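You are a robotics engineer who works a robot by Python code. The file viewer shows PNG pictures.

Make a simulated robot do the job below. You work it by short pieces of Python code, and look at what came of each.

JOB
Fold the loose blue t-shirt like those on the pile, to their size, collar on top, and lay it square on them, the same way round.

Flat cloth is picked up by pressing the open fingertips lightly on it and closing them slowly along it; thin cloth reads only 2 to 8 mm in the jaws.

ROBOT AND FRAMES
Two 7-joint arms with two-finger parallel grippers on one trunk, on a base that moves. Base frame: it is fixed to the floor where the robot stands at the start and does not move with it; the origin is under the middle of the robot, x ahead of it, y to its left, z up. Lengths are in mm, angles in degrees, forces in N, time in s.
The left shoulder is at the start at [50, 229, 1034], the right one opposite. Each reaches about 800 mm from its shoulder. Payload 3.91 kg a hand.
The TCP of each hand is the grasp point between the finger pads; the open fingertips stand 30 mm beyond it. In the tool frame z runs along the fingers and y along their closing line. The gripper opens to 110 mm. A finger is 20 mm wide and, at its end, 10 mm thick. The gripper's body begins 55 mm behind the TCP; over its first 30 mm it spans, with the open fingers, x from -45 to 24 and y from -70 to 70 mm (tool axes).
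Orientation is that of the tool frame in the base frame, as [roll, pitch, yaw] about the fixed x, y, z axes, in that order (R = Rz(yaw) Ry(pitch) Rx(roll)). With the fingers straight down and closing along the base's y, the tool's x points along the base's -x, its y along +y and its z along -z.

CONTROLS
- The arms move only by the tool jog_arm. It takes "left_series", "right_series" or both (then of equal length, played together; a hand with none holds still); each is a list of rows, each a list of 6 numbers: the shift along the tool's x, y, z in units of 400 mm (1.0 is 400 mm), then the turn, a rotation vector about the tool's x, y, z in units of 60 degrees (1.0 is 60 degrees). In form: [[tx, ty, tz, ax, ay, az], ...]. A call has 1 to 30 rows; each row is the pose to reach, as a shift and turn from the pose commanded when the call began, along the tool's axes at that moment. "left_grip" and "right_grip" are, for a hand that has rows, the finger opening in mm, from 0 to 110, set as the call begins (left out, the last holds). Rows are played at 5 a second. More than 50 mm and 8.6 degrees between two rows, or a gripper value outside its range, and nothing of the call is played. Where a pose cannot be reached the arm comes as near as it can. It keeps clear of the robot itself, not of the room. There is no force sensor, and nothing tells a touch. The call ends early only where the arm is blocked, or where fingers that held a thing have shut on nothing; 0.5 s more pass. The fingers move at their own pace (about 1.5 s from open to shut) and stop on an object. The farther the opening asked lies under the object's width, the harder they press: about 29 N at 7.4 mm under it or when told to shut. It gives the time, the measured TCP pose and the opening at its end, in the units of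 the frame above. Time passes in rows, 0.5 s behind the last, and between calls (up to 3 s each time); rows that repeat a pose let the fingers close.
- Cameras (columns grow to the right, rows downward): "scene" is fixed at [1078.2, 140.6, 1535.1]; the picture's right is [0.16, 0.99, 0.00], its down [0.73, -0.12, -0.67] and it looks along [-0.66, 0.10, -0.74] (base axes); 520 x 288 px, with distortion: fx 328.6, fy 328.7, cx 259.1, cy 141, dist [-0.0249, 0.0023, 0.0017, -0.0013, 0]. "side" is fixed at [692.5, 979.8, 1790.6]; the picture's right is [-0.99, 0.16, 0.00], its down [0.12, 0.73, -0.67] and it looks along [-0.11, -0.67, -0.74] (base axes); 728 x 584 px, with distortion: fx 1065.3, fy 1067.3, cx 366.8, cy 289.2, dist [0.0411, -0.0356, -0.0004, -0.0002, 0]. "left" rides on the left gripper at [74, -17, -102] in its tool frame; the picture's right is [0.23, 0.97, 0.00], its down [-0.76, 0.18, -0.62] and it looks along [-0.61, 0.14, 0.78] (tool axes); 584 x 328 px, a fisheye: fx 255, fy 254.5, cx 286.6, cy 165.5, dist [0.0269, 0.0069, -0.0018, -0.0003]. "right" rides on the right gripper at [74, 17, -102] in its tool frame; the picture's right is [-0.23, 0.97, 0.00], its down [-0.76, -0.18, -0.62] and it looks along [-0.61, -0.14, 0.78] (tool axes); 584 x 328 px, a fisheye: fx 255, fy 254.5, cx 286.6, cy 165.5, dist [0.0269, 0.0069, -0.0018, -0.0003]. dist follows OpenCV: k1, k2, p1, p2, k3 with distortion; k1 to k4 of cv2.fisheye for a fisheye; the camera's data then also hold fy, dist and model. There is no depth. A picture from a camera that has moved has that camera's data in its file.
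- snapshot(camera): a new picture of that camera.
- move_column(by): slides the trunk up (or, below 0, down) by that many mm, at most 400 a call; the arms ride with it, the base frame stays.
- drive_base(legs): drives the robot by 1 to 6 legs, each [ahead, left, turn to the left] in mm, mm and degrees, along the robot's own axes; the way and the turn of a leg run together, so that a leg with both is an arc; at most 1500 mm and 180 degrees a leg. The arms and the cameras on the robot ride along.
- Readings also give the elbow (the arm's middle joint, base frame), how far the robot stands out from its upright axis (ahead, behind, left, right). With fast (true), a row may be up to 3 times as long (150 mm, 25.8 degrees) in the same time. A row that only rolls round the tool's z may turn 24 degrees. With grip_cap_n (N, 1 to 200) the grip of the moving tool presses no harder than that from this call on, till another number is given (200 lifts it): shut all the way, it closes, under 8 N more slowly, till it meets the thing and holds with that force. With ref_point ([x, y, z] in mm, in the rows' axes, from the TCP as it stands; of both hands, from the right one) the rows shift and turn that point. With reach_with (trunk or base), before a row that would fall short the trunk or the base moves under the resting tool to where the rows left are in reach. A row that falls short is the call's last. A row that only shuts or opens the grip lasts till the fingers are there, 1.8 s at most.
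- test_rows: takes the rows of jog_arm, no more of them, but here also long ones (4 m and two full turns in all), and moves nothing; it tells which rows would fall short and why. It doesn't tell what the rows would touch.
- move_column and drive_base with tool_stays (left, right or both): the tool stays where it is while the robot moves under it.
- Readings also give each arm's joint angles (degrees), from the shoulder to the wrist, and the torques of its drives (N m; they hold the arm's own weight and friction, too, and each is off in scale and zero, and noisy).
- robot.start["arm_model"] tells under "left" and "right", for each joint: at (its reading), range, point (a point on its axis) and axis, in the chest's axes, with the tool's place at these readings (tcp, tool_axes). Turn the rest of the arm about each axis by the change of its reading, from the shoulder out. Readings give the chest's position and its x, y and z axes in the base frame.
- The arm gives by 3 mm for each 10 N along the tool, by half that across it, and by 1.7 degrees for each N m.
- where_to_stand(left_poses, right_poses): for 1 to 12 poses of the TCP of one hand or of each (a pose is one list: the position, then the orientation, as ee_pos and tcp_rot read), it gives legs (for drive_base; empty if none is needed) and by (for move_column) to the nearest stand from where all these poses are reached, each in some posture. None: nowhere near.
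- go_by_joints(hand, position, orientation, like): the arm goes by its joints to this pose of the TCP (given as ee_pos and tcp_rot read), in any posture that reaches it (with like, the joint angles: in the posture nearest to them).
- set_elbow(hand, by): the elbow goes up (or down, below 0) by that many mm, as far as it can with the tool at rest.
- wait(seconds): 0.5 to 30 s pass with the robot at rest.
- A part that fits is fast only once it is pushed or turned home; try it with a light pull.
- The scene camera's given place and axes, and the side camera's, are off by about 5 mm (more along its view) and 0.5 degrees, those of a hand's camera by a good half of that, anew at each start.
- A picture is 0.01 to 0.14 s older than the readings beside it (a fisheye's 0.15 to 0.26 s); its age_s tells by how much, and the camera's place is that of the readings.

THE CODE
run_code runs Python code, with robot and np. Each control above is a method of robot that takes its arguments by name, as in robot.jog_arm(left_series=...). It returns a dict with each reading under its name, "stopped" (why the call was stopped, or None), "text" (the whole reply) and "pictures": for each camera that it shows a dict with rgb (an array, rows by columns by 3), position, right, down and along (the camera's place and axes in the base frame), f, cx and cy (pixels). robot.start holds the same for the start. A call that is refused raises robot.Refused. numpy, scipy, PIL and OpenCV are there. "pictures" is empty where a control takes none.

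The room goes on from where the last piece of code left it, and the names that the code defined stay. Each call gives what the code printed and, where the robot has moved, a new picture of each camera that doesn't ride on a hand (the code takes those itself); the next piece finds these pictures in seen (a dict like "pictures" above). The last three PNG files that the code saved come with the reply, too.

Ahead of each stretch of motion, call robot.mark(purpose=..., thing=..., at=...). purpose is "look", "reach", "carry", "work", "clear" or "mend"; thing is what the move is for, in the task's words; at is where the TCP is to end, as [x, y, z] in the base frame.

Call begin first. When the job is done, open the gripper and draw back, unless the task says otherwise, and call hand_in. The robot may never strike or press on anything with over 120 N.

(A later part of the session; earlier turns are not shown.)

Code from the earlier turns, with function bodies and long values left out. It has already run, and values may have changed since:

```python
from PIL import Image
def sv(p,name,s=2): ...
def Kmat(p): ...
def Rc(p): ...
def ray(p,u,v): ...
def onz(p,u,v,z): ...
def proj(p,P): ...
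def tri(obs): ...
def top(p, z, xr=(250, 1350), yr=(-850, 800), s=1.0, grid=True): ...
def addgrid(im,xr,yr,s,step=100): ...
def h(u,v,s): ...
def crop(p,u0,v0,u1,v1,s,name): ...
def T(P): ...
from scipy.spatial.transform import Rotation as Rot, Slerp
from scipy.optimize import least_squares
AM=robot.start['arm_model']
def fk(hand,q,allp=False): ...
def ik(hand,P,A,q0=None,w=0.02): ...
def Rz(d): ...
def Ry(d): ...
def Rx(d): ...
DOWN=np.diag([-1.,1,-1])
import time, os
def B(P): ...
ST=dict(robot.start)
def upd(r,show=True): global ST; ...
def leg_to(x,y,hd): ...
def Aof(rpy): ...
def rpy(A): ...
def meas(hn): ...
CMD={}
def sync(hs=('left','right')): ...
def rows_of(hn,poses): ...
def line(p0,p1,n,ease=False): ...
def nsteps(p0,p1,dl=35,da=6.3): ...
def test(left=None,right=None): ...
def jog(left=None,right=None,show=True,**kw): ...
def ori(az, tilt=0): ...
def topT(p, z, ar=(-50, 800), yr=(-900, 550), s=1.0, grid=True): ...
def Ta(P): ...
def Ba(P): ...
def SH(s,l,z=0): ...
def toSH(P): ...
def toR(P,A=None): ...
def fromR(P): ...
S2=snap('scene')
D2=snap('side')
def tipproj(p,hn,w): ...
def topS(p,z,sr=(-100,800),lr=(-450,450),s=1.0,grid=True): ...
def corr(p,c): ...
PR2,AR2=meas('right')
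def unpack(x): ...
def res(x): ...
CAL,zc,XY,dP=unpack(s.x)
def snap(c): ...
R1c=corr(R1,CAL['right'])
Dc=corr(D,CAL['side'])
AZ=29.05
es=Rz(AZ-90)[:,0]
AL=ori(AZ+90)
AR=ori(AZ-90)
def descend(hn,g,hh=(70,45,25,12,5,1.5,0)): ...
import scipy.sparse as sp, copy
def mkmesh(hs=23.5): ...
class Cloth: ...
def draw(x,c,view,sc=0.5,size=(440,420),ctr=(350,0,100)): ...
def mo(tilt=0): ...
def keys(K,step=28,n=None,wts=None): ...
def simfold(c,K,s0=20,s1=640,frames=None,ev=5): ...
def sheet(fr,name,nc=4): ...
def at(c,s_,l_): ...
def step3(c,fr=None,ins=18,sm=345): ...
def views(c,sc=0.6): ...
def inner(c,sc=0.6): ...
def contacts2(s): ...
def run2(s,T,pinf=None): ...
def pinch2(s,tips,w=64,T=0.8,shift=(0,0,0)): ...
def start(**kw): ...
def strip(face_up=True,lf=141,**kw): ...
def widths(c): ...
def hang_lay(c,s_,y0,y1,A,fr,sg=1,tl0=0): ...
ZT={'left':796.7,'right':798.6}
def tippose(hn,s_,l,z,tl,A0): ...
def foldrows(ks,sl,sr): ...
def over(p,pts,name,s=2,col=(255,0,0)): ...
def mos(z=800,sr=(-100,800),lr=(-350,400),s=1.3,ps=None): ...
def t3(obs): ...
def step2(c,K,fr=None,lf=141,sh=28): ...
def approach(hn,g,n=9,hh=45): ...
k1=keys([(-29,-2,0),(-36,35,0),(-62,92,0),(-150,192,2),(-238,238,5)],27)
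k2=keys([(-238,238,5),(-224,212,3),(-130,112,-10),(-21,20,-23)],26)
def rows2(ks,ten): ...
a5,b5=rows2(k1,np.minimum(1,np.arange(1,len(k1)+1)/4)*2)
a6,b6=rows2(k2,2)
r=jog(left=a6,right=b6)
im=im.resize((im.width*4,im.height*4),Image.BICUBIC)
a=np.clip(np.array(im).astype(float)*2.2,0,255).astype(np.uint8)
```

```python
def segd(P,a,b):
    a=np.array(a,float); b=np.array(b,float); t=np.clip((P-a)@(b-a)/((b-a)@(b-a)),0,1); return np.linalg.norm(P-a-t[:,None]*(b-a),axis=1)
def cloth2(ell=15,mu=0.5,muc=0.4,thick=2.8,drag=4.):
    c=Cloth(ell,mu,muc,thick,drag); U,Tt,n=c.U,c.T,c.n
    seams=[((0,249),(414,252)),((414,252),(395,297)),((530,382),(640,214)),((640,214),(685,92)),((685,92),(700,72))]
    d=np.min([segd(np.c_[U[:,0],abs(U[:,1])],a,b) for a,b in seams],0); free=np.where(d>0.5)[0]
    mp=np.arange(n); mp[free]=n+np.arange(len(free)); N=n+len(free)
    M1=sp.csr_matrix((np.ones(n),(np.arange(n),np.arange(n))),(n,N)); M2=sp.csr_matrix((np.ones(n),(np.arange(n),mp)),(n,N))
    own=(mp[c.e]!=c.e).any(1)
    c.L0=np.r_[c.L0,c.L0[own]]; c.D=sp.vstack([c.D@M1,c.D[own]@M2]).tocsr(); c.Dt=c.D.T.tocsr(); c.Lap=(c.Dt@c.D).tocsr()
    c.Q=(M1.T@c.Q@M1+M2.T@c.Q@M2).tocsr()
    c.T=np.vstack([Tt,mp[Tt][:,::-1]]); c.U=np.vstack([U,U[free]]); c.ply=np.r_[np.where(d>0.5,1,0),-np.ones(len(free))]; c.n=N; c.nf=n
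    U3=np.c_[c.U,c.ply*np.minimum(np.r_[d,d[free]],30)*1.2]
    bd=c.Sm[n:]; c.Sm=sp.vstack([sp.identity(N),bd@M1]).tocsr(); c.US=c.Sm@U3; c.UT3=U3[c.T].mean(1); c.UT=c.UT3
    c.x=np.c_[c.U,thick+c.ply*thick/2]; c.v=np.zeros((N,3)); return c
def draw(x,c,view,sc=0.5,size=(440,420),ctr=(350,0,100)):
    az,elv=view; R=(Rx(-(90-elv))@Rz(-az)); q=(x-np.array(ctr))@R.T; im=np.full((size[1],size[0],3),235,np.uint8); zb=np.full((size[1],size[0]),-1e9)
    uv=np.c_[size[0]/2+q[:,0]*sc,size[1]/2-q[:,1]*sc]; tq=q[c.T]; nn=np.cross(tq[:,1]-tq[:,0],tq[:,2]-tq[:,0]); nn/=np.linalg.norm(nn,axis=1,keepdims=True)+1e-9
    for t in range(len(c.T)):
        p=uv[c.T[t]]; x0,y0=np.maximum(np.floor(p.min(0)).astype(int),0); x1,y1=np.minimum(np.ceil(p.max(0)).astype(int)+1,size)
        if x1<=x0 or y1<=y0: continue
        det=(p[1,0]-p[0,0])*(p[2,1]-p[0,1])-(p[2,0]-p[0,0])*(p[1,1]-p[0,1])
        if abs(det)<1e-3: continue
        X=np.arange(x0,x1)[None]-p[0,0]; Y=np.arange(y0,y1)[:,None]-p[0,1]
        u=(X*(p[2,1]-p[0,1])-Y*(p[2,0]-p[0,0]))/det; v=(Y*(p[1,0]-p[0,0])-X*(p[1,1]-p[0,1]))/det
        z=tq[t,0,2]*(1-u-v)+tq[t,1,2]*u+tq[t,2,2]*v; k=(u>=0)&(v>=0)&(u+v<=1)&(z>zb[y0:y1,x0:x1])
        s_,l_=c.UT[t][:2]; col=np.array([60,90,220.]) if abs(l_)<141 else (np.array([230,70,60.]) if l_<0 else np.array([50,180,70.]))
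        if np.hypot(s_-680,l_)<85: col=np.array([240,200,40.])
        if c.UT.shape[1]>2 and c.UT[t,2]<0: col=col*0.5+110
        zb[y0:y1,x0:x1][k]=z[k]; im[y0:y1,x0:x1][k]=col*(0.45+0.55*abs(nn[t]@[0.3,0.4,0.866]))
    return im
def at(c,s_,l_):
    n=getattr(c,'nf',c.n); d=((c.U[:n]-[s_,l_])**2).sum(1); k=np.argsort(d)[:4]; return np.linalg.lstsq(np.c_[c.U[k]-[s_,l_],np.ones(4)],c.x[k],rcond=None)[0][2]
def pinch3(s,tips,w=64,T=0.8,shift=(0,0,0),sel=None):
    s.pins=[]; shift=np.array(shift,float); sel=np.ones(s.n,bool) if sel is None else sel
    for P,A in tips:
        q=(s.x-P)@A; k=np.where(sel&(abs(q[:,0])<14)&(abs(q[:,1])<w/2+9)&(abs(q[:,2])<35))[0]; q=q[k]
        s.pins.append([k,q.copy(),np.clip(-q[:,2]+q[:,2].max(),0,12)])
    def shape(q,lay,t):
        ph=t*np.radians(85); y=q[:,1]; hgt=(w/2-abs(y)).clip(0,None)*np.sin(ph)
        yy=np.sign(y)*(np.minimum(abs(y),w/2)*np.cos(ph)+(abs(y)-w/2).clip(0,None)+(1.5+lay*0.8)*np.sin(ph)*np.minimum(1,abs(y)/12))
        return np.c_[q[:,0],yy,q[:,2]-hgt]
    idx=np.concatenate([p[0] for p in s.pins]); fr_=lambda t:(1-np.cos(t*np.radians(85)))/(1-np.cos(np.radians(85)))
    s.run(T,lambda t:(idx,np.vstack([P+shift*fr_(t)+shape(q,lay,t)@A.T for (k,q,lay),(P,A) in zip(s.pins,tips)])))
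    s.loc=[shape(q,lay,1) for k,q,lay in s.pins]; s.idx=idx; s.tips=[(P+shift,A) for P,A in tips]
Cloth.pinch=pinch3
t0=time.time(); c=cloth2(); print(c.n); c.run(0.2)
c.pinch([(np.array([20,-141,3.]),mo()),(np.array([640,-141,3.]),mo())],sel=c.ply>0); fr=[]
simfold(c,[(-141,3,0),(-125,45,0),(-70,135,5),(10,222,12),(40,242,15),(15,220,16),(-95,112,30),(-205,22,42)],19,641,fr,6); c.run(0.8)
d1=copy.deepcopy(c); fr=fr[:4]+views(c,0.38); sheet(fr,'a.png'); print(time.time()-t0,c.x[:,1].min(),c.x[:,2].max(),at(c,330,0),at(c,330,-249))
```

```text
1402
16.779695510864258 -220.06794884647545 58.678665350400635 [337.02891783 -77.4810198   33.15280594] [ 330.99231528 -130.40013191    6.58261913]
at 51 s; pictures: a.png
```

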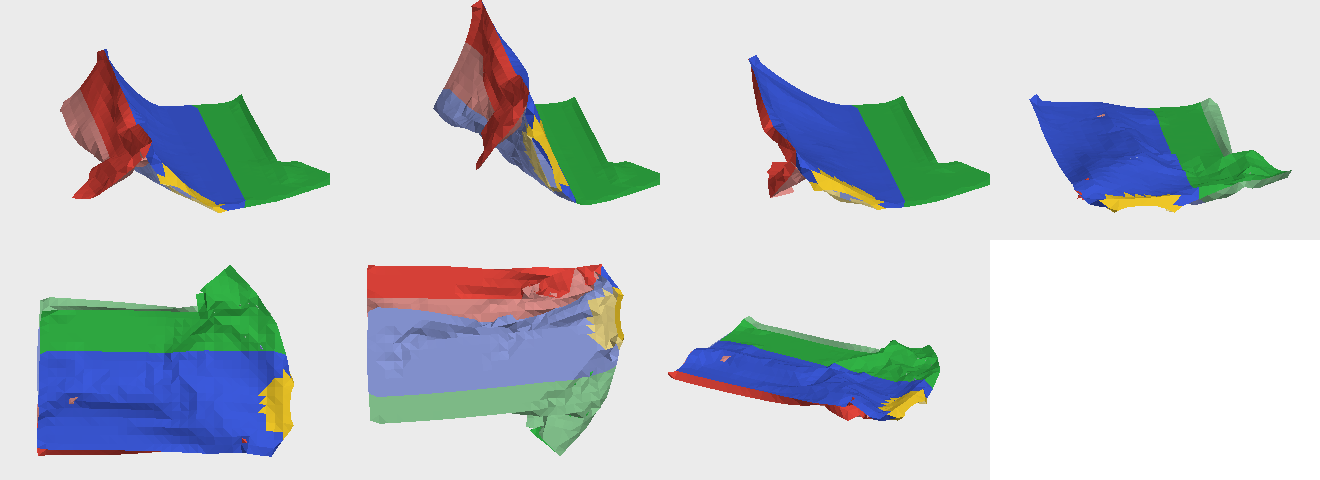

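```python
for nm,p,u,v in [('wall',Dc,10,38),('wall',Dc,140,2),('edge',Dc,178,0),('edge',Dc,345,233),('edge',Dc,598,583)]: print(nm,Ta(onz(p,u,v,795)).round())
for nm,u,v in [('front-right',243,263),('corner',688,311),('back',965,3)]: print(nm,Ta(onz(R1c,*h(u,v,2),795)).round())
print('wall foot (skirting top / floor)',[Ta(onz(Dc,u,v,0)).round() for u,v in ((372,258),(600,172))])
def tp(a,Y,z,tl,az=-1.7):   # table-frame fingertip pose, tool x to the left
    A=Rz(az)@Ry(-tl)@Rz(-90)@DOWN; return np.array([a,Y,z])-30*A[:,2],A
def ik_el(hand,P,A,q0,elb_dir,w=0.05):
    m=AM[hand]; rg=np.array(m['range']); q0=np.clip(np.array(q0,float),rg[:,0]+3.1,rg[:,1]-3.1)
    def f(q):
        p,a,pts=fk(hand,q,True); return np.r_[p-P,200*Rot.from_matrix(a@A.T).as_rotvec(),w*(pts[3]-pts[1]-310*np.array(elb_dir))]
    s=least_squares(f,q0,bounds=(rg[:,0]+3,rg[:,1]-3),max_nfev=60); return s.x,np.linalg.norm(s.fun[:6])
for a0,Y0,psi in ((-150,-430,0),(-160,-400,-10),(-170,-380,-18)):
    print('stand',a0,Y0,psi); C=Rz(psi); c_=np.array([a0,Y0,1184.])
    for hn,Y,q0 in (('left',-520,[70,10,-30,50,-120,40,90]),('right',-694,[70,20,-30,50,-130,40,-80])):
        for a,z,tl in ((650,1200,85),(600,1140,80),(470,1010,65),(317,865,48),(270,910,45)):
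            P,A=tp(a,Y-(a-290)*0.03,z,tl); q0,e=ik_el(hn,C.T@(P-c_),C.T@A,q0,[0,0.3*(1 if hn=='left' else -1),-0.95]); pts=fk(hn,q0,True)[2]
            print(' ',hn,a,z,q0.round().astype(int).tolist(),round(e),'elbow',(C@pts[3]+c_).round())
```

```text
wall [ 288. -798.  795.]
wall [  73. -807.  795.]
edge [  15. -785.  795.]
edge [   3. -178.  795.]
edge [ -9. 380. 795.]
front-right [  12. -812.  795.]
corner [ 703. -798.  795.]
back [ 700. -193.  795.]
wall foot (skirting top / floor) [array([-359., -797.,   -0.]), array([-1006.,  -811.,    -0.])]
stand -150 -430 0
  left 650 1200 [95, -20, -94, 21, -161, 38, 169] 15 elbow [ 184. -326. 1207.]
  left 600 1140 [92, -13, -92, 41, -161, 53, 169] 13 elbow [ 197. -291. 1192.]
  left 470 1010 [78, -1, -86, 78, -161, 78, 169] 23 elbow [ 203. -227. 1121.]
  left 317 865 [58, 2, -85, 94, -161, 92, 169] 38 elbow [ 164. -211. 1020.]
  left 270 910 [56, 0, -80, 105, -161, 105, 169] 32 elbow [ 159. -218. 1014.]
  right 650 1200 [75, 32, -52, 66, -161, 37, -48] 6 elbow [ 167. -808. 1126.]
  right 600 1140 [66, 39, -51, 82, -161, 44, -44] 9 elbow [ 134. -843. 1094.]
  right 470 1010 [39, 48, -37, 110, -161, 61, -43] 9 elbow [  48. -880. 1024.]
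  right 317 865 [2, 48, -20, 126, -161, 66, -47] 17 elbow [ -73. -885.  972.]
  right 270 910 [-4, 46, -11, 140, -161, 80, -49] 6 elbow [ -96. -878.  963.]
stand -160 -400 -10
  left 650 1200 [94, -18, -95, 13, -161, 40, 169] 3 elbow [ 194. -345. 1205.]
  left 600 1140 [92, -3, -91, 48, -161, 60, 169] 18 elbow [ 227. -270. 1194.]
  left 470 1010 [77, 6, -83, 81, -161, 83, 169] 28 elbow [ 230. -221. 1118.]
  left 317 865 [56, 7, -79, 95, -161, 95, 169] 46 elbow [ 188. -211. 1015.]
  left 270 910 [55, 5, -75, 105, -161, 108, 169] 41 elbow [ 183. -222. 1009.]
  right 650 1200 [76, 7, -30, 41, -161, 27, -77] 1 elbow [ 144. -713. 1125.]
  right 600 1140 [66, 19, -41, 64, -161, 37, -62] 3 elbow [ 109. -768. 1077.]
  right 470 1010 [43, 31, -36, 97, -161, 57, -58] 4 elbow [  17. -815.  995.]
  right 317 865 [15, 40, -30, 116, -161, 64, -56] 6 elbow [-103. -835.  952.]
  right 270 910 [7, 31, -15, 130, -161, 81, -67] 2 elbow [-126. -795.  919.]
stand -170 -380 -18
  left 650 1200 [96, -3, -94, 29, -161, 50, 169] 10 elbow [ 229. -307. 1213.]
  left 600 1140 [92, 7, -91, 54, -161, 65, 169] 21 elbow [ 248. -257. 1194.]
  left 470 1010 [76, 14, -81, 83, -161, 86, 169] 32 elbow [ 249. -218. 1116.]
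  left 317 865 [55, 12, -75, 96, -161, 98, 169] 51 elbow [ 204. -212. 1011.]
  left 270 910 [53, 9, -70, 106, -161, 111, 169] 46 elbow [ 198. -225. 1005.]
  right 650 1200 [89, -8, -26, 10, -138, 12, -106] 19 elbow [ 114. -657. 1195.]
  right 600 1140 [69, -2, -23, 43, -161, 30, -87] 1 elbow [  94. -688. 1092.]
  right 470 1010 [46, 16, -32, 85, -161, 53, -72] 1 elbow [  -0. -754.  986.]
  right 317 865 [21, 26, -30, 107, -161, 65, -69] 2 elbow [-123. -771.  926.]
  right 270 910 [15, 21, -19, 120, -161, 81, -77] 1 elbow [-136. -743.  908.]
at 51 s; pictures: none, as the robot has not moved
```

```python
def rod(a,t):
    K=np.array([[0,-a[2],a[1]],[a[2],0,-a[0]],[-a[1],a[0],0]]); return np.eye(3)+np.sin(t)*K+(1-np.cos(t))*K@K
MM={hn:(np.array(m['axis'])/np.linalg.norm(m['axis'],axis=1,keepdims=True),np.array(m['point']),np.array(m['at']),np.array(m['tcp']),Rot.from_matrix(np.array(m['tool_axes']).T).as_matrix(),np.array(m['range'])) for hn,m in AM.items()}
def fkj(hn,q):
    ax,pt,a0,tc,A0,rg=MM[hn]; R=np.eye(3); t=np.zeros(3); ps=np.zeros((7,3)); zs=np.zeros((7,3))
    for i in range(7):
        ps[i]=R@pt[i]+t; zs[i]=R@ax[i]; Ri=rod(ax[i],np.radians(q[i]-a0[i])); t=R@(pt[i]-Ri@pt[i])+t; R=R@Ri
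    P=R@tc+t; return P,R@A0,ps,zs
def ikn(hn,P,A,q,it=30):
    q=np.array(q,float)
    for _ in range(it):
        p,a,ps,zs=fkj(hn,q); e=np.r_[P-p,200*Rot.from_matrix(A@a.T).as_rotvec()]; J=np.vstack([np.cross(zs,p-ps).T,200*zs.T])
        if np.linalg.norm(e)<0.3: break
        d=np.degrees(J.T@np.linalg.solve(J@J.T+25*np.eye(6),e)); q+=d*min(1,20/abs(d).max())
    return q,np.linalg.norm(e),J,ps
def manifold(hn,P,A,seed=(70,40,-70,70,-100,60,-50)):
    q,e,J,ps=ikn(hn,P,A,seed,80); out=[]
    if e>1: return out
    for sg in (1,-1):
        qq,Jq,pq=q.copy(),J,ps; prev=None
        for i in range(70):
            n=np.linalg.svd(Jq)[2][-1]; n=n*np.sign(n@prev) if prev is not None else n*sg; prev=n
            out.append((qq.copy(),pq[3].copy())); qq,e,Jq,pq=ikn(hn,P,A,qq+5*n,5)
    return out
wrap=lambda x:(x+180)%360-180
def variants(hn,mf,flip,rot):
    rg=MM[hn][5]; o=[]
    for q,eb in mf:
        q=wrap(q.copy())
        if (q[5]<0)!=flip: q[4]+=180; q[5]*=-1; q[6]+=180
        if rot: q[6]+=180
        q=wrap(q)
        if (q>rg[:,0]+3).all() and (q<rg[:,1]-3).all() and q[1]<95: o.append((q,eb))
    return o
def report(hn,P,A,C,c_,tag):
    mf=manifold(hn,C.T@(P-c_),C.T@A)
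    for flip in (False,True):
        for rot in (0,1):
            v=variants(hn,mf,flip,rot)
            if v:
                Q=np.array([a for a,b in v]); E=np.array([C@b+c_ for a,b in v])
                print(f'  {tag} {hn} flip={int(flip)} camright={rot} n={len(v)} j5 {Q[:,4].min():.0f}..{Q[:,4].max():.0f} j6 {Q[:,5].min():.0f}..{Q[:,5].max():.0f} j7 {Q[:,6].min():.0f}..{Q[:,6].max():.0f} elbowY {E[:,1].min():.0f}..{E[:,1].max():.0f} z {E[:,2].min():.0f}..{E[:,2].max():.0f}')
            else: print(f'  {tag} {hn} flip={int(flip)} camright={rot} none')
C=Rz(-10); c_=np.array([-150,-390,1184.])
for hn,Y in (('left',-520),('right',-694)):
    for a,z,tl in ((645,1200,78),(470,1010,62),(317,865,48)):
        report(hn,*tp(a,Y-(a-290)*0.03,z,tl),C,c_,f'a={a}')
print('grasp, present stand')
C=Rz(10.1); c_=np.r_[Ta([353.5,110.6]),1184]
for hn,l in (('left',-2),('right',-175)):
    P=Ta(SH(340,l,800)); report(hn,*tp(P[0],P[1],800,0,AZ-90-17.7),C,c_,'g')
```

```text
a=645 left flip=0 camright=0 n=14 j5 -159..159 j6 43..48 j7 147..169 elbowY -337..-321 z 1184..1239
  a=645 left flip=0 camright=1 n=19 j5 -159..159 j6 40..48 j7 -33..-9 elbowY -337..-321 z 1184..1247
  a=645 left flip=1 camright=0 n=31 j5 -24..73 j6 -49..-40 j7 -33..-9 elbowY -337..-321 z 1184..1247
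  a=645 left flip=1 camright=1 n=26 j5 -24..57 j6 -49..-43 j7 147..169 elbowY -337..-321 z 1184..1239
  a=470 left flip=0 camright=0 n=23 j5 -150..160 j6 55..84 j7 -169..145 elbowY -314..-230 z 968..1313
  a=470 left flip=0 camright=1 n=27 j5 -159..160 j6 55..84 j7 -48..37 elbowY -314..-222 z 968..1313
  a=470 left flip=1 camright=0 n=42 j5 -35..61 j6 -87..-55 j7 -48..37 elbowY -314..-221 z 968..1313
  a=470 left flip=1 camright=1 n=33 j5 -35..61 j6 -87..-55 j7 -169..169 elbowY -314..-225 z 968..1313
  a=317 left flip=0 camright=0 n=29 j5 -159..160 j6 67..95 j7 -163..157 elbowY -331..-228 z 900..1245
  a=317 left flip=0 camright=1 n=29 j5 -159..160 j6 67..95 j7 -47..51 elbowY -331..-228 z 900..1245
  a=317 left flip=1 camright=0 n=44 j5 -44..56 j6 -99..-67 j7 -47..51 elbowY -331..-217 z 900..1245
  a=317 left flip=1 camright=1 n=35 j5 -44..56 j6 -98..-67 j7 -168..167 elbowY -331..-223 z 900..1245
  a=645 right flip=0 camright=0 n=35 j5 -160..-124 j6 8..39 j7 -83..2 elbowY -760..-705 z 1126..1294
  a=645 right flip=0 camright=1 n=37 j5 -160..130 j6 12..39 j7 -1..167 elbowY -760..-585 z 1126..1291
  a=645 right flip=1 camright=0 n=56 j5 -53..56 j6 -42..-12 j7 -1..167 elbowY -760..-585 z 1117..1291
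  a=645 right flip=1 camright=1 n=54 j5 -15..56 j6 -42..-8 j7 -126..2 elbowY -760..-588 z 1117..1294
  a=470 right flip=0 camright=0 n=34 j5 -161..-154 j6 35..62 j7 -63..18 elbowY -875..-796 z 984..1271
  a=470 right flip=0 camright=1 n=26 j5 -161..-154 j6 35..62 j7 -168..167 elbowY -875..-796 z 984..1271
  a=470 right flip=1 camright=0 n=46 j5 -2..26 j6 -70..-34 j7 -168..167 elbowY -875..-564 z 932..1287
  a=470 right flip=1 camright=1 n=54 j5 -2..26 j6 -70..-34 j7 -117..25 elbowY -875..-564 z 932..1287
  a=317 right flip=0 camright=0 none
  a=317 right flip=0 camright=1 none
  a=317 right flip=1 camright=0 n=45 j5 3..17 j6 -75..-47 j7 -167..167 elbowY -905..-544 z 875..1213
  a=317 right flip=1 camright=1 n=56 j5 3..17 j6 -75..-47 j7 -119..22 elbowY -906..-544 z 875..1213
grasp, present stand
  g left flip=0 camright=0 n=38 j5 -158..-53 j6 45..105 j7 41..66 elbowY 234..317 z 959..1223
  g left flip=0 camright=1 n=38 j5 -158..-53 j6 45..105 j7 -139..-114 elbowY 234..317 z 959..1223
  g left flip=1 camright=0 n=47 j5 -7..127 j6 -108..-45 j7 -157..-114 elbowY 156..317 z 947..1223
  g left flip=1 camright=1 n=47 j5 -7..127 j6 -108..-45 j7 23..66 elbowY 156..317 z 947..1223
  g right flip=0 camright=0 n=35 j5 -145..-79 j6 30..111 j7 71..104 elbowY -238..-89 z 927..1277
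  g right flip=0 camright=1 n=35 j5 -145..-79 j6 30..111 j7 -109..-76 elbowY -238..-89 z 927..1277
  g right flip=1 camright=0 n=35 j5 35..101 j6 -111..-30 j7 -109..-76 elbowY -238..-89 z 927..1277
  g right flip=1 camright=1 n=35 j5 35..101 j6 -111..-30 j7 71..104 elbowY -238..-89 z 927..1277
at 51 s; pictures: none, as the robot has not moved
```

```python
S2c=corr(S2,CAL['scene']); D2c=corr(D2,CAL['side'])
X,e=tri([(S2c,206,205.5),(D2c,149.5,151)]); print('camera cube centre in tool frame',(AR2.T@(X-PR2)).round(),e)
X,e=tri([(S2c,141,247),(D2c,110,110)]); print('yellow table leg',Ta(onz(S2c,43,149,0)).round(),Ta(onz(S2c,38,86,0)).round())
def hp_(hn,ctr,az,tl,lean,half,cam_out=True):
    # table frame; ctr: middle between the fingertips; az: where the collar faces
    sg=1 if hn=='left' else -1; Rr=Rz(az)@Ry(-tl)@Rx(-lean)
    A=Rr@Rz(-90*(sg if cam_out else -1))@DOWN
    return np.array(ctr,float)+Rz(az)@np.array([0,sg*half,0])-30*A[:,2],A
print(hp_('right',(640,-617,1200),0,90,13,76)[1].round(2))
g0=Ta(SH(340,-88,800)); az0=AZ-90-17.7; print(g0,az0)
CG,cG=Rz(10.1),np.r_[Ta([353.5,110.6]),1184]; CF,cF=Rz(-10),np.array([-150,-420,1184.])
carryR=np.array([540,-95,1225-1184.]); cg=CG@carryR+cG; cf=CF@carryR+cF
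KA=keys([np.r_[g0,az0,0,6],np.r_[g0+[0,0,200],az0,0,6],np.r_[g0+[5,0,365],az0+3,5,6],np.r_[g0+[60,-25,415],-35,35,8],np.r_[cg,18.4,62,10]],n=24,wts=[1,1,1,3,1,0])
KB=keys([np.r_[cf,-1.7,62,10],(645,-617,1215,-1.7,78,13),(600,-616,1140,-1.7,74,13),(470,-612,1010,-1.7,62,10),(317,-607,865,-1.7,48,7),(275,-606,900,-1.7,48,7)],n=20,wts=[1,1,1,0,1,0])
def plan(hn,flip,rot=0):
    sets=[]
    for K,C,c_ in ((KA,CG,cG),(KB,CF,cF)):
        for k in K:
            P,A=hp_(hn,k[:3],k[3],k[4],k[5],76); key=(hn,tuple(k.round(1)))
            if key not in MF: MF[key]=manifold(hn,C.T@(P-c_),C.T@A)
            v=variants(hn,MF[key],flip,rot)
            if hn=='right' and C is CF: v=[(q,e) for q,e in v if (C@e+c_)[1]>-725]
            sets.append([(q,C@e+c_) for q,e in v])
    print(hn,flip,[len(s) for s in sets])
    if min(map(len,sets))==0: return
    rg=MM[hn][5]; pen=lambda Q:(np.clip(20-np.minimum(Q-rg[:,0],rg[:,1]-Q),0,None)**2).sum(1)*0.3
    Qs=[np.array([q for q,e in s]) for s in sets]; cost=pen(Qs[0]); bk=[]
    for a,b in zip(Qs,Qs[1:]):
        M=cost[:,None]+((a[:,None]-b[None])**2).sum(2); bk.append(M.argmin(0)); cost=M.min(0)+pen(b)
    i=cost.argmin(); path=[i]
    for b in bk[::-1]: path.append(b[path[-1]])
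    path=path[::-1]; Q=np.array([Qs[n][i] for n,i in enumerate(path)]); print(' cost',round(cost.min()),'max step',abs(np.diff(Q,axis=0)).max().round())
    for n in list(range(0,len(Q),4))+[len(Q)-1]: print('  ',n,Q[n].round().astype(int),sets[n][path[n]][1].round())
    return Q
MF={}; QL2=plan('left',False); QL3=plan('left',True); QR4=plan('right',True)
```

```text
camera cube centre in tool frame [  83.   22. -116.] [0.2, 0.2]
yellow table leg [-1227.  -792.     0.] [-1921.  -797.     0.]
[[-0.22 -0.    0.97]
 [-0.97  0.   -0.22]
 [-0.   -1.   -0.  ]]
[241.13288978  77.89591367 800.        ] -78.65
left False [39, 36, 34, 32, 32, 30, 29, 29, 26, 25, 23, 23, 24, 28, 33, 39, 42, 44, 46, 44, 29, 19, 24, 23, 21, 17, 14, 12, 11, 11, 12, 10, 10, 11, 14, 17, 20, 21, 24, 27, 28, 30, 31, 33]
 cost 106243 max step 306.0
   0 [ 75   9 -95  69 -96  81  62] [ 141.  315. 1103.]
   4 [ 85  12 -91  76 -89  90  65] [ 147.  328. 1157.]
   8 [ 98  11 -86  74 -78 100  66] [ 145.  326. 1230.]
   12 [105  10 -72  65 -76 110  68] [ 138.  320. 1268.]
   16 [ 91  25 -51  93 -95  92 111] [ 114.  398. 1200.]
   20 [  89   22  -56  110 -128   94  150] [ 125.  381. 1191.]
   24 [  92   12  -68   99 -151   95  163] [ 249. -210. 1200.]
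   28 [  93    7  -76   59 -157   54  154] [ 247. -239. 1203.]
   32 [ 118   -4 -143   62 -135   33 -154] [ 209. -283. 1316.]
   36 [ 111    3 -130   92 -142   58 -147] [ 229. -251. 1283.]
   40 [  97   -1 -129  101 -143   70 -138] [ 240. -275. 1211.]
   43 [  99   -3 -125  113 -139   81 -133] [ 236. -287. 1223.]
left True [39, 36, 34, 32, 32, 30, 29, 29, 26, 24, 22, 21, 22, 24, 29, 35, 40, 44, 46, 44, 42, 42, 40, 36, 48, 46, 43, 42, 41, 40, 40, 40, 41, 42, 43, 44, 45, 45, 46, 46, 47, 48, 49, 50]
 cost 5303 max step 13.0
   0 [  77    9  -98   69   87  -79 -118] [ 143.  314. 1112.]
   4 [  87   12  -94   76   94  -88 -115] [ 147.  328. 1167.]
   8 [ 100   11  -89   74  105  -98 -115] [ 143.  326. 1239.]
   12 [ 106   11  -75   65  107 -108 -113] [ 135.  322. 1276.]
   16 [ 95  28 -57  93  89 -88 -69] [ 106.  409. 1218.]
   20 [ 96  25 -65 110  57 -87 -25] [ 113.  396. 1224.]
   24 [104  15 -81  99  40 -87  -7] [ 240. -192. 1259.]
   28 [ 98   8 -86  59  29 -51 -19] [ 245. -235. 1228.]
   32 [ 93   9 -92  62  24 -50 -10] [ 248. -226. 1200.]
   36 [ 83  15 -95  92  20 -73   4] [ 247. -196. 1147.]
   40 [ 68  12 -98 101  17 -85  12] [ 227. -206. 1067.]
   43 [  65   10  -96  113   16 -100   15] [ 221. -217. 1054.]
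right True [35, 35, 35, 36, 37, 35, 33, 31, 29, 26, 22, 21, 18, 16, 16, 15, 15, 16, 17, 19, 22, 27, 31, 41, 9, 10, 10, 12, 16, 21, 27, 22, 14, 13, 11, 11, 10, 10, 10, 11, 11, 10, 10, 11]
 cost 11361 max step 23.0
   0 [  99    3 -127  103   99  -52   90] [ 237. -166. 1222.]
   4 [ 111    8 -119  109  111  -60   87] [ 225. -193. 1286.]
   8 [ 125   12 -109  107  127  -73   81] [ 192. -220. 1355.]
   12 [ 137    9 -105   92  139  -94   68] [ 148. -209. 1407.]
   16 [ 138   10 -104   97  109 -109   29] [ 145. -217. 1411.]
   20 [ 115   31  -83  115   63 -110   -2] [ 204. -315. 1302.]
   24 [  59    4  -18  109   -1 -102  -76] [ 128. -717. 1041.]
   28 [ 71  -2 -20  60  -9 -58 -67] [ 157. -689. 1103.]
   32 [ 63  -1 -22  64 -12 -55 -64] [ 141. -691. 1058.]
   36 [ 34   6 -21 100  -7 -72 -70] [  40. -714.  939.]
   40 [  9   8 -17 115  -6 -74 -76] [ -82. -702.  883.]
   43 [  0  13 -17 132  -6 -83 -74] [-130. -718.  880.]
at 51 s; pictures: none, as the robot has not moved
```

```python
kr=np.vstack([[(-21,20,-23)],keys([(-21,20,-23),(-8,48,-18),(-20,90,-6),(-60,125,5)],28,wts=[1,1,4])])
a7,b7=rows2(kr,np.r_[2,2,2,np.linspace(-4,-40,len(kr)-3)]); print(len(kr))
r=test(a7,b7)
if 'every row' in r['text']:
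    robot.mark(purpose='clear',thing='loose blue t-shirt',at=b7[-1][0].tolist())
    jog(left=a7,right=b7,left_grip=28,right_grip=28)
    Dn=snap('side'); Sn=snap('scene'); Image.fromarray(mos(805)).save('t.png')
    L5=snap('left'); R5=snap('right'); sv(L5,'l.png'); sv(R5,'r.png')
```

```text
9
every row is in reach
t 53.8 stopped None base [353.5, 110.6, 27.8] chest z 1184.6 out [540.0, 300.0, 540.0, 520.0]
  left [636.3, 587.8, 951.9] [-174.9, 0.1, -60.9] w 28.1 q [58.8, 54.6, -56.9, 102.7, -109.4, 96.5, -47.8]
  right [899.9, 119.5, 953.8] [174.9, 0.3, 119.0] w 28.5 q [64.3, 48.4, -63.1, 100.4, -109.3, 96.3, -44.9]
  err left [ 0.  -0.4  0.3] 0.1
  err right [-0.2  0.2  0.3] 0.3
at 54 s; pictures: scene, side, t.png, l.png, r.png
```

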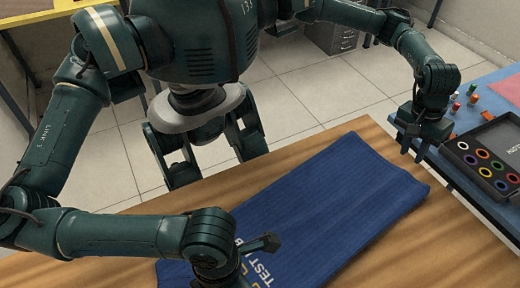

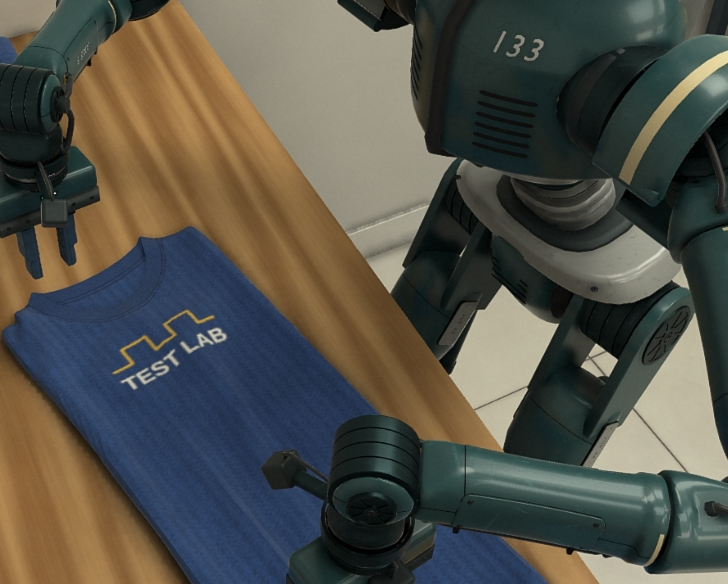

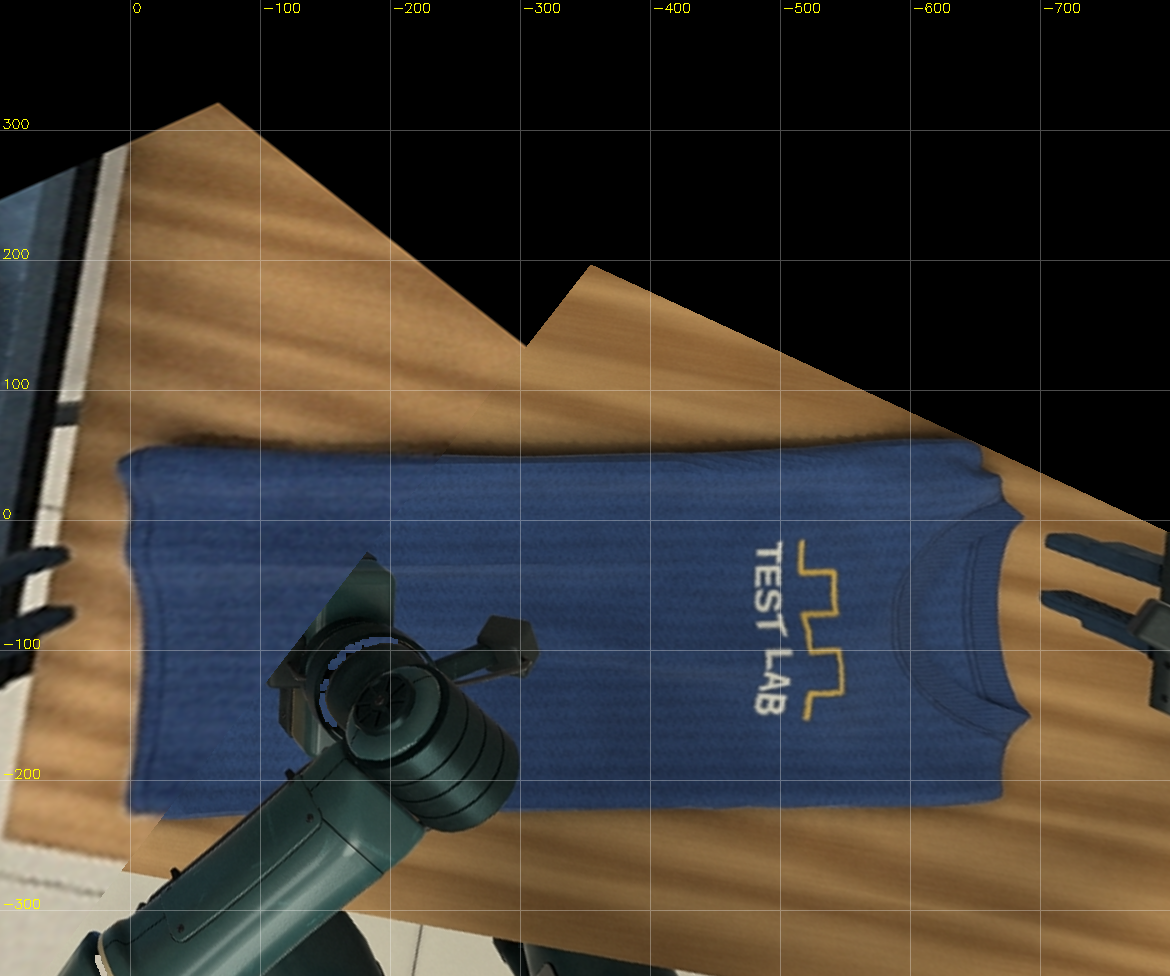

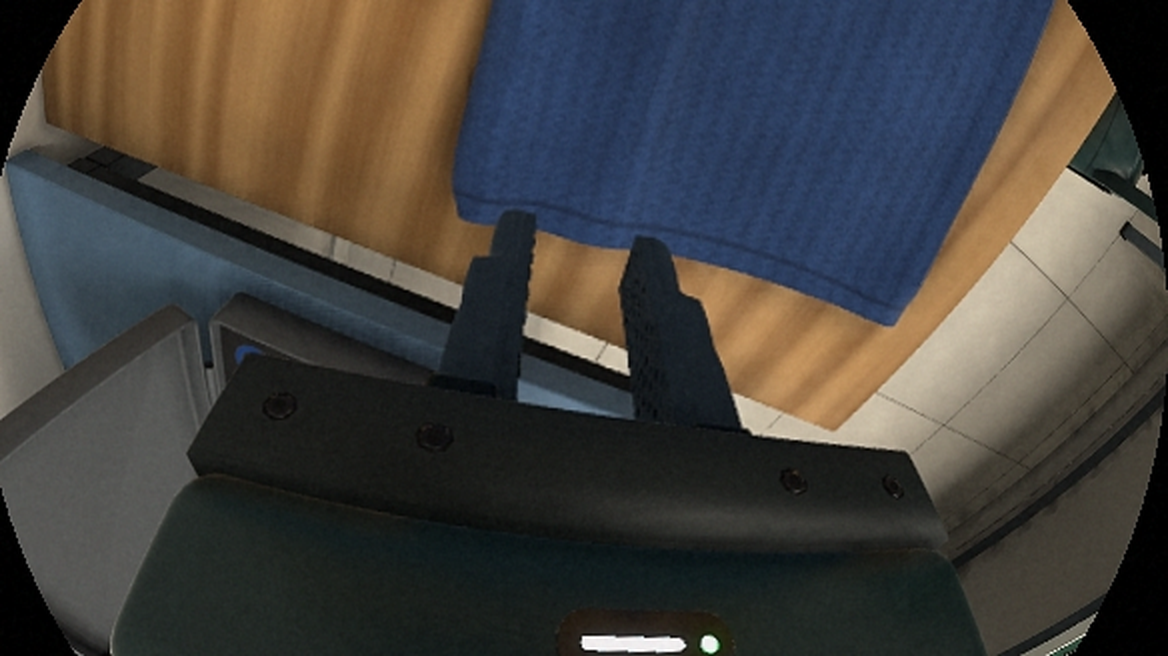

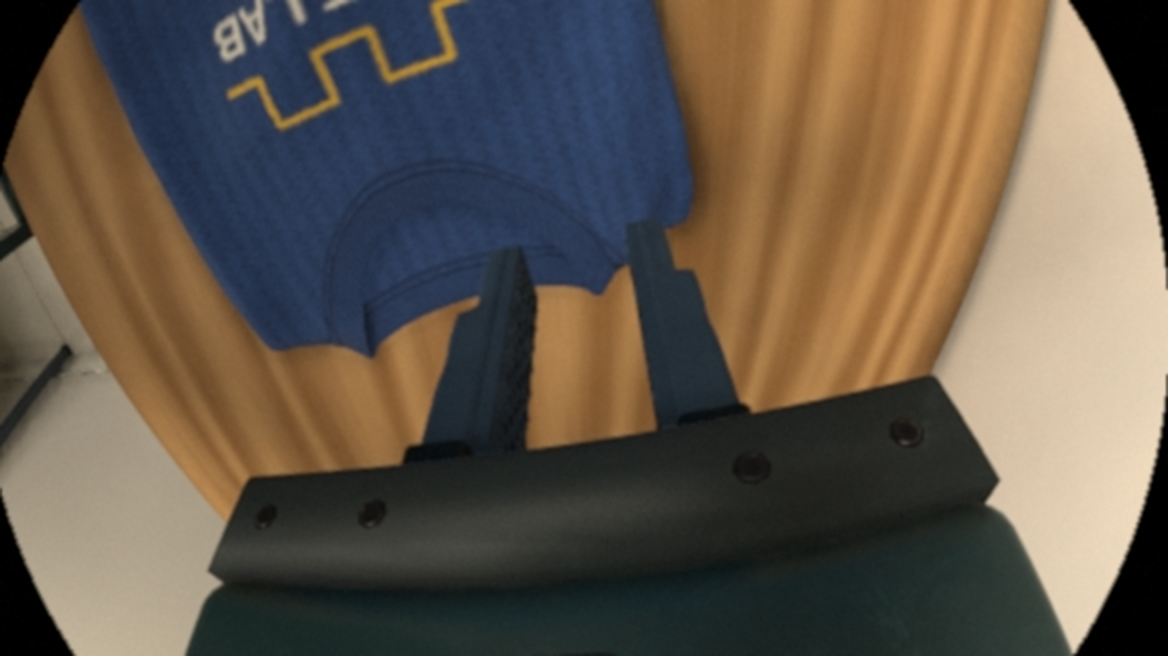

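```python
RT=Rz(17.7)
def toB(P,A): return Ba(P),RT@A
def hand_pose(hn,ctr,az,tl,lean):   # base-frame TCP pose; ctr is on the shirt's middle line, table frame
    return toB(*hp_(hn,ctr,az,tl,lean,84 if hn=='left' else 78))
SM=340; g0=Ta(SH(SM,-87,800))
def pre(hn,hh): 
    P,A=hand_pose(hn,g0,az0,0,6); return P-A[:,2]*hh,A
def skel(hn,q):
    P,A,ps,zs=fkj(hn,q); cam=np.array([83,-22 if hn=='left' else 22,-116.])
    pts=[(ps[3]*(1-t)+ps[5]*t,45) for t in np.linspace(0,1,6)]+[(P+A@np.array(v),r) for v,r in (((0,0,20),20),((0,0,-15),25),((-10,45,-80),38),((-10,-45,-80),38),((0,0,-130),45),(cam,22))]
    return np.array([p for p,r in pts]),np.array([r for p,r in pts])
def clear(ql,qr):
    a,ra=skel('left',ql); b,rb=skel('right',qr); return (np.linalg.norm(a[:,None]-b[None],axis=2)-ra[:,None]-rb[None]).min()
qL0=np.array(ST['left_joint angles']); qR0=np.array(ST['right_joint angles'])
pL=pre('left',110); pR=pre('right',110)
qL1=ikn('left',*toR(*pL),QL3[4])[0]; qR1=ikn('right',*toR(*pR),QR4[4])[0]; print(qL1.round(),qR1.round(),clear(qL1,qR1))
def show(hn,q0,q1,other):
    for t in np.linspace(0,1,9):
        q=q0*(1-t)+q1*t; P,A,ps,zs=fkj(hn,q); Pb=fromR(P+30*A[:,2])
        print(hn,np.r_[toSH(Pb),Pb[2]].round(),A[:,2].round(2),'clear',[round(clear(q,o) if hn=='left' else clear(o,q)) for o in other])
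show('left',qL0,qL1,[qR0,qR1]); show('right',qR0,qR1,[qL0,qL1])
```

```text
[  86.    9.  -94.   69.   93.  -87. -119.] [ 109.    7. -120.  107.  110.  -60.   86.] 49.28379894743557
left [ 60. -12. 922.] [ 0.09  0.   -1.  ] clear [327, 146]
left [214.  -6. 950.] [ 0.04 -0.56 -0.83] clear [271, 100]
left [ 324.   12. 1032.] [ 0.06 -0.9  -0.43] clear [161, 55]
left [ 374.   65. 1112.] [ 0.25 -0.97 -0.05] clear [126, 60]
left [ 383.  141. 1136.] [ 0.55 -0.83  0.07] clear [152, 92]
left [ 374.  197. 1090.] [ 0.78 -0.62 -0.13] clear [140, 102]
left [ 363.  194. 1003.] [ 0.74 -0.4  -0.54] clear [125, 83]
left [352. 122. 928.] [ 0.41 -0.2  -0.89] clear [101, 64]
left [340.   8. 909.] [-0.1  -0.   -0.99] clear [79, 49]
right [598.  -9. 924.] [ 0.09 -0.   -1.  ] clear [327, 79]
right [438. -47. 957.] [-0.08  0.49 -0.87] clear [259, 33]
right [ 322.  -91. 1035.] [-0.25  0.81 -0.53] clear [165, -3]
right [ 248. -104. 1115.] [-0.26  0.95 -0.18] clear [116, -33]
right [ 201.  -79. 1151.] [-0.07  1.   -0.02] clear [88, -39]
right [ 176.  -45. 1119.] [ 0.17  0.97 -0.15] clear [38, -42]
right [ 187.  -38. 1036.] [ 0.28  0.82 -0.5 ] clear [28, -35]
right [247. -76. 948.] [ 0.18  0.47 -0.86] clear [98, 9]
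right [ 340. -153.  909.] [-0.1  -0.   -0.99] clear [146, 49]
at 54 s; pictures: none, as the robot has not moved
```

```python
pR=pre('right',115); pR=(pR[0]+es*45,pR[1]); pL=pre('left',115); pL=(pL[0]-es*15,pL[1])
qL1=ikn('left',*toR(*pL),qL1)[0]; qR1=ikn('right',*toR(*pR),[95,20,-110,108,92,-68,72])[0]; print(qR1.round())
cl=min(clear(qL0,qR0*(1-t)+qR1*t) for t in np.linspace(0,1,20)); cl2=min(clear(qL0*(1-t)+qL1*t,qR1) for t in np.linspace(0,1,20)); print(cl,cl2)
if min(cl,cl2)>30:
    robot.mark(purpose='reach',thing='loose blue t-shirt (middle line, near side)',at=pR[0].tolist())
    upd(robot.go_by_joints(hand='right',position=pR[0].tolist(),orientation=rpy(pR[1]).tolist(),like=qR1.tolist()))
    robot.mark(purpose='reach',thing='loose blue t-shirt (middle line, far side)',at=pL[0].tolist())
    upd(robot.go_by_joints(hand='left',position=pL[0].tolist(),orientation=rpy(pL[1]).tolist(),like=qL1.tolist()))
    sync(); L6=snap('left'); R6=snap('right'); sv(L6,'l.png'); sv(R6,'r.png')
```

```text
[  98.   21. -109.  113.   98.  -73.   87.]
63.79441876175372 69.2383982431183
t 58.9 stopped None base [353.5, 110.6, 27.8] chest z 1183.8 out [520.0, 300.0, 540.0, 390.0]
  left [636.5, 587.8, 951.9] [-175.0, 0.1, -60.9] w 28.1 q [58.1, 54.2, -55.7, 102.5, -109.7, 97.2, -48.1]
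  right [675.7, 238.5, 944.8] [-179.8, -5.9, -151.2] w 28.5 q [96.8, 21.5, -106.5, 112.6, 96.6, -75.0, 87.6]
t 63.9 stopped None base [353.5, 110.6, 27.8] chest z 1184.0 out [620.0, 300.0, 340.0, 390.0]
  left [788.7, 369.6, 944.5] [-180.0, 6.0, 29.0] w 28.1 q [84.0, 12.2, -90.2, 71.6, 90.1, -89.8, -119.5]
  right [676.0, 238.6, 944.5] [-179.8, -5.9, -151.1] w 28.5 q [96.7, 21.5, -106.5, 112.5, 96.6, -75.0, 87.5]
at 64 s; pictures: scene, side, l.png, r.png
```

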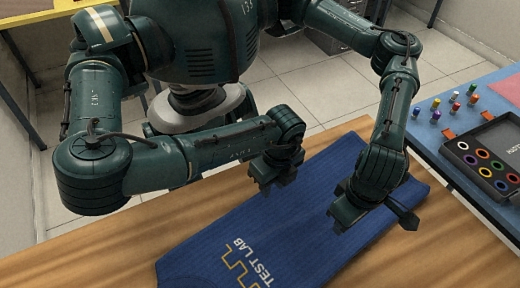

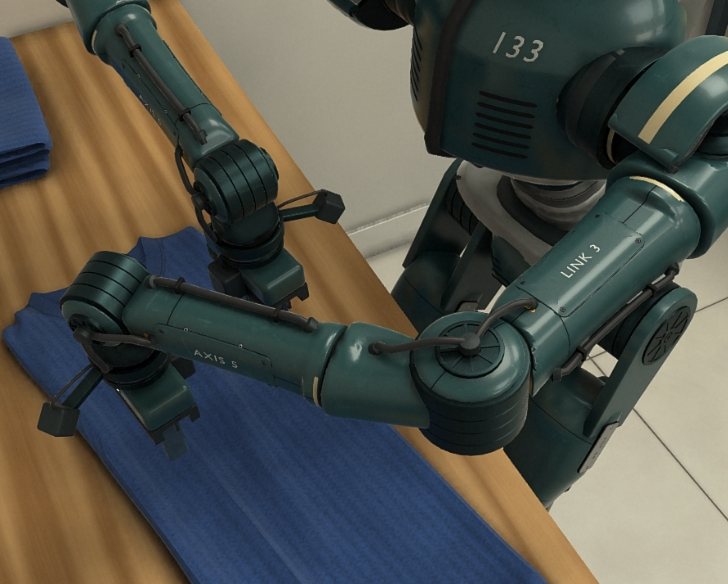

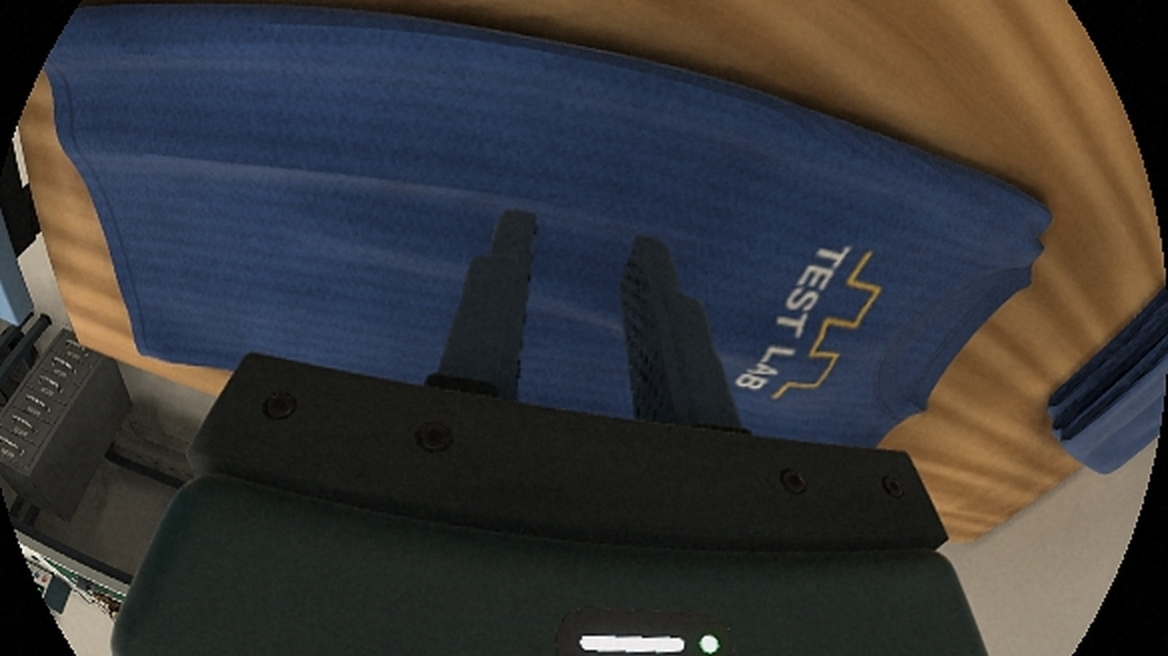

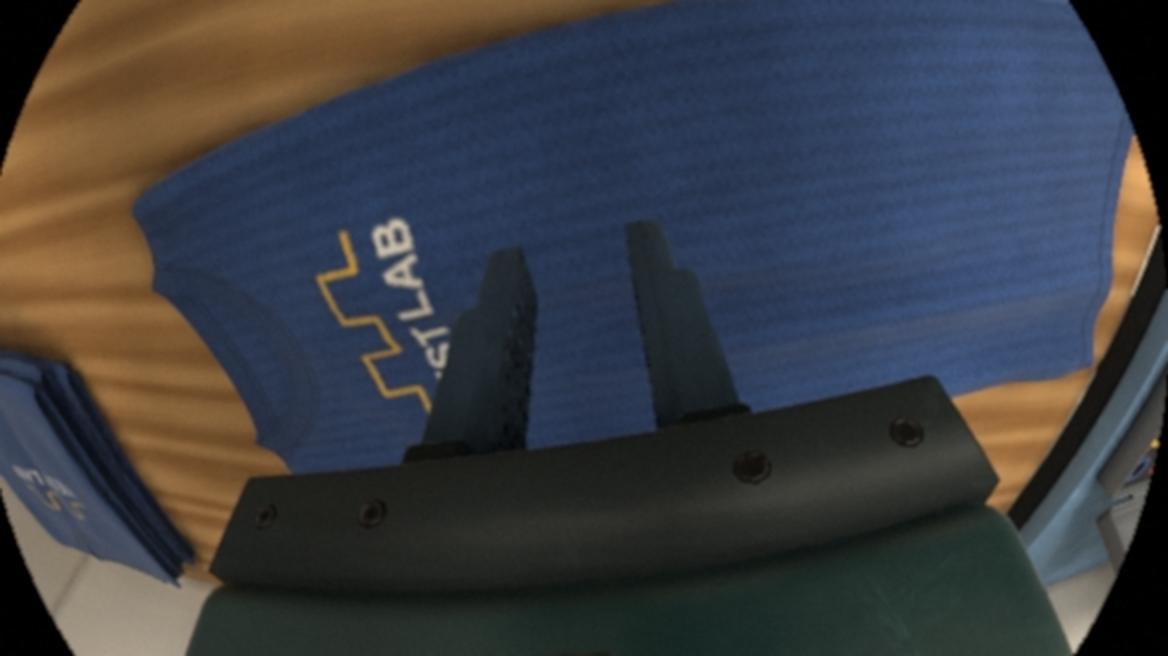

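```python
def enh(im,g=1.8): return np.clip(im.astype(float)*g,0,255).astype(np.uint8)
Image.fromarray(np.vstack([enh(topS(p,806,(-50,750),(-280,110),1.5)) for p in (L6,R6)])).save('t.png')
```

```text
at 64 s; pictures: t.png
```

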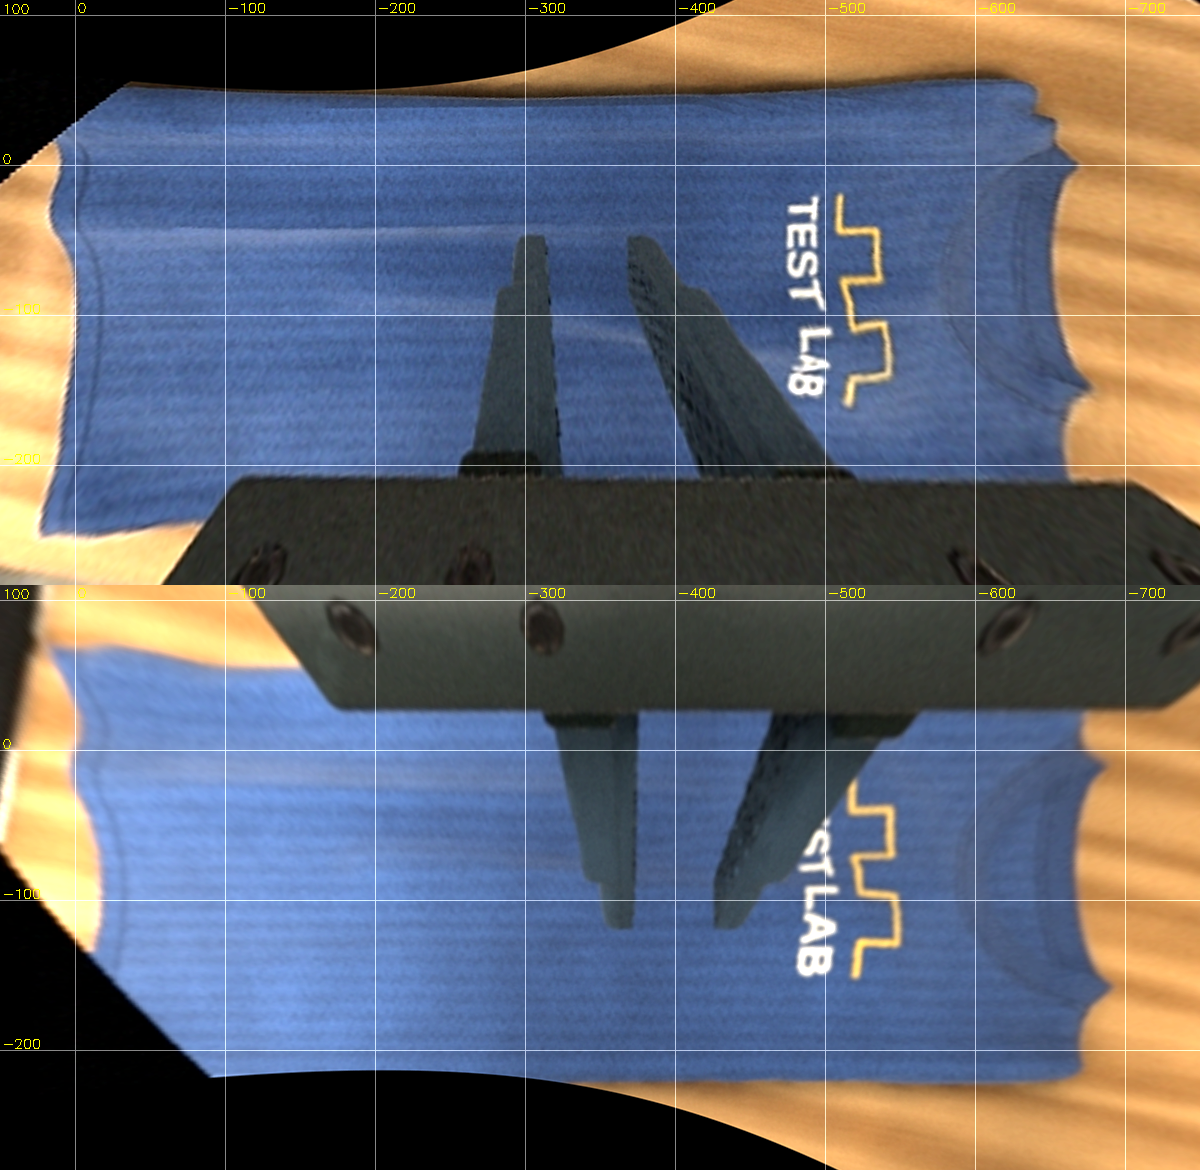

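```python
OFF={'left':-5*es,'right':0*es}
def hpose(hn,ctr,az,tl,lean):
    P,A=hand_pose(hn,ctr,az,tl,lean); return P+Rz(az-az0)@OFF[hn],A
gl=hpose('left',np.r_[g0[:2],ZT['left']+2],az0,0,6); gr=hpose('right',np.r_[g0[:2],ZT['right']+2],az0,0,6)
a8=approach('left',gl,8); b8=approach('right',gr,8); r=test(a8,b8)
if 'every row' in r['text']:
    robot.mark(purpose='reach',thing='loose blue t-shirt (middle line)',at=gr[0].tolist())
    jog(left=a8,right=b8,left_grip=76,right_grip=76)
    sv(snap('left'),'l.png'); sv(snap('right'),'r.png')
```

```text
every row is in reach
t 66.0 stopped None base [353.5, 110.7, 27.8] chest z 1183.9 out [610.0, 300.0, 320.0, 320.0]
  left [782.9, 354.6, 829.0] [-179.8, 6.0, 28.9] w 76.2 q [73.6, 8.3, -95.8, 65.0, 83.7, -79.1, -121.3]
  right [643.7, 272.7, 832.4] [179.7, -5.9, -150.6] w 75.5 q [84.3, 10.1, -114.5, 101.6, 85.0, -65.9, 91.1]
  err left [ 0.2 -0.3  0.5] 0.3
  err right [0.2 0.8 2. ] 0.4
at 66 s; pictures: scene, side, l.png, r.png
```

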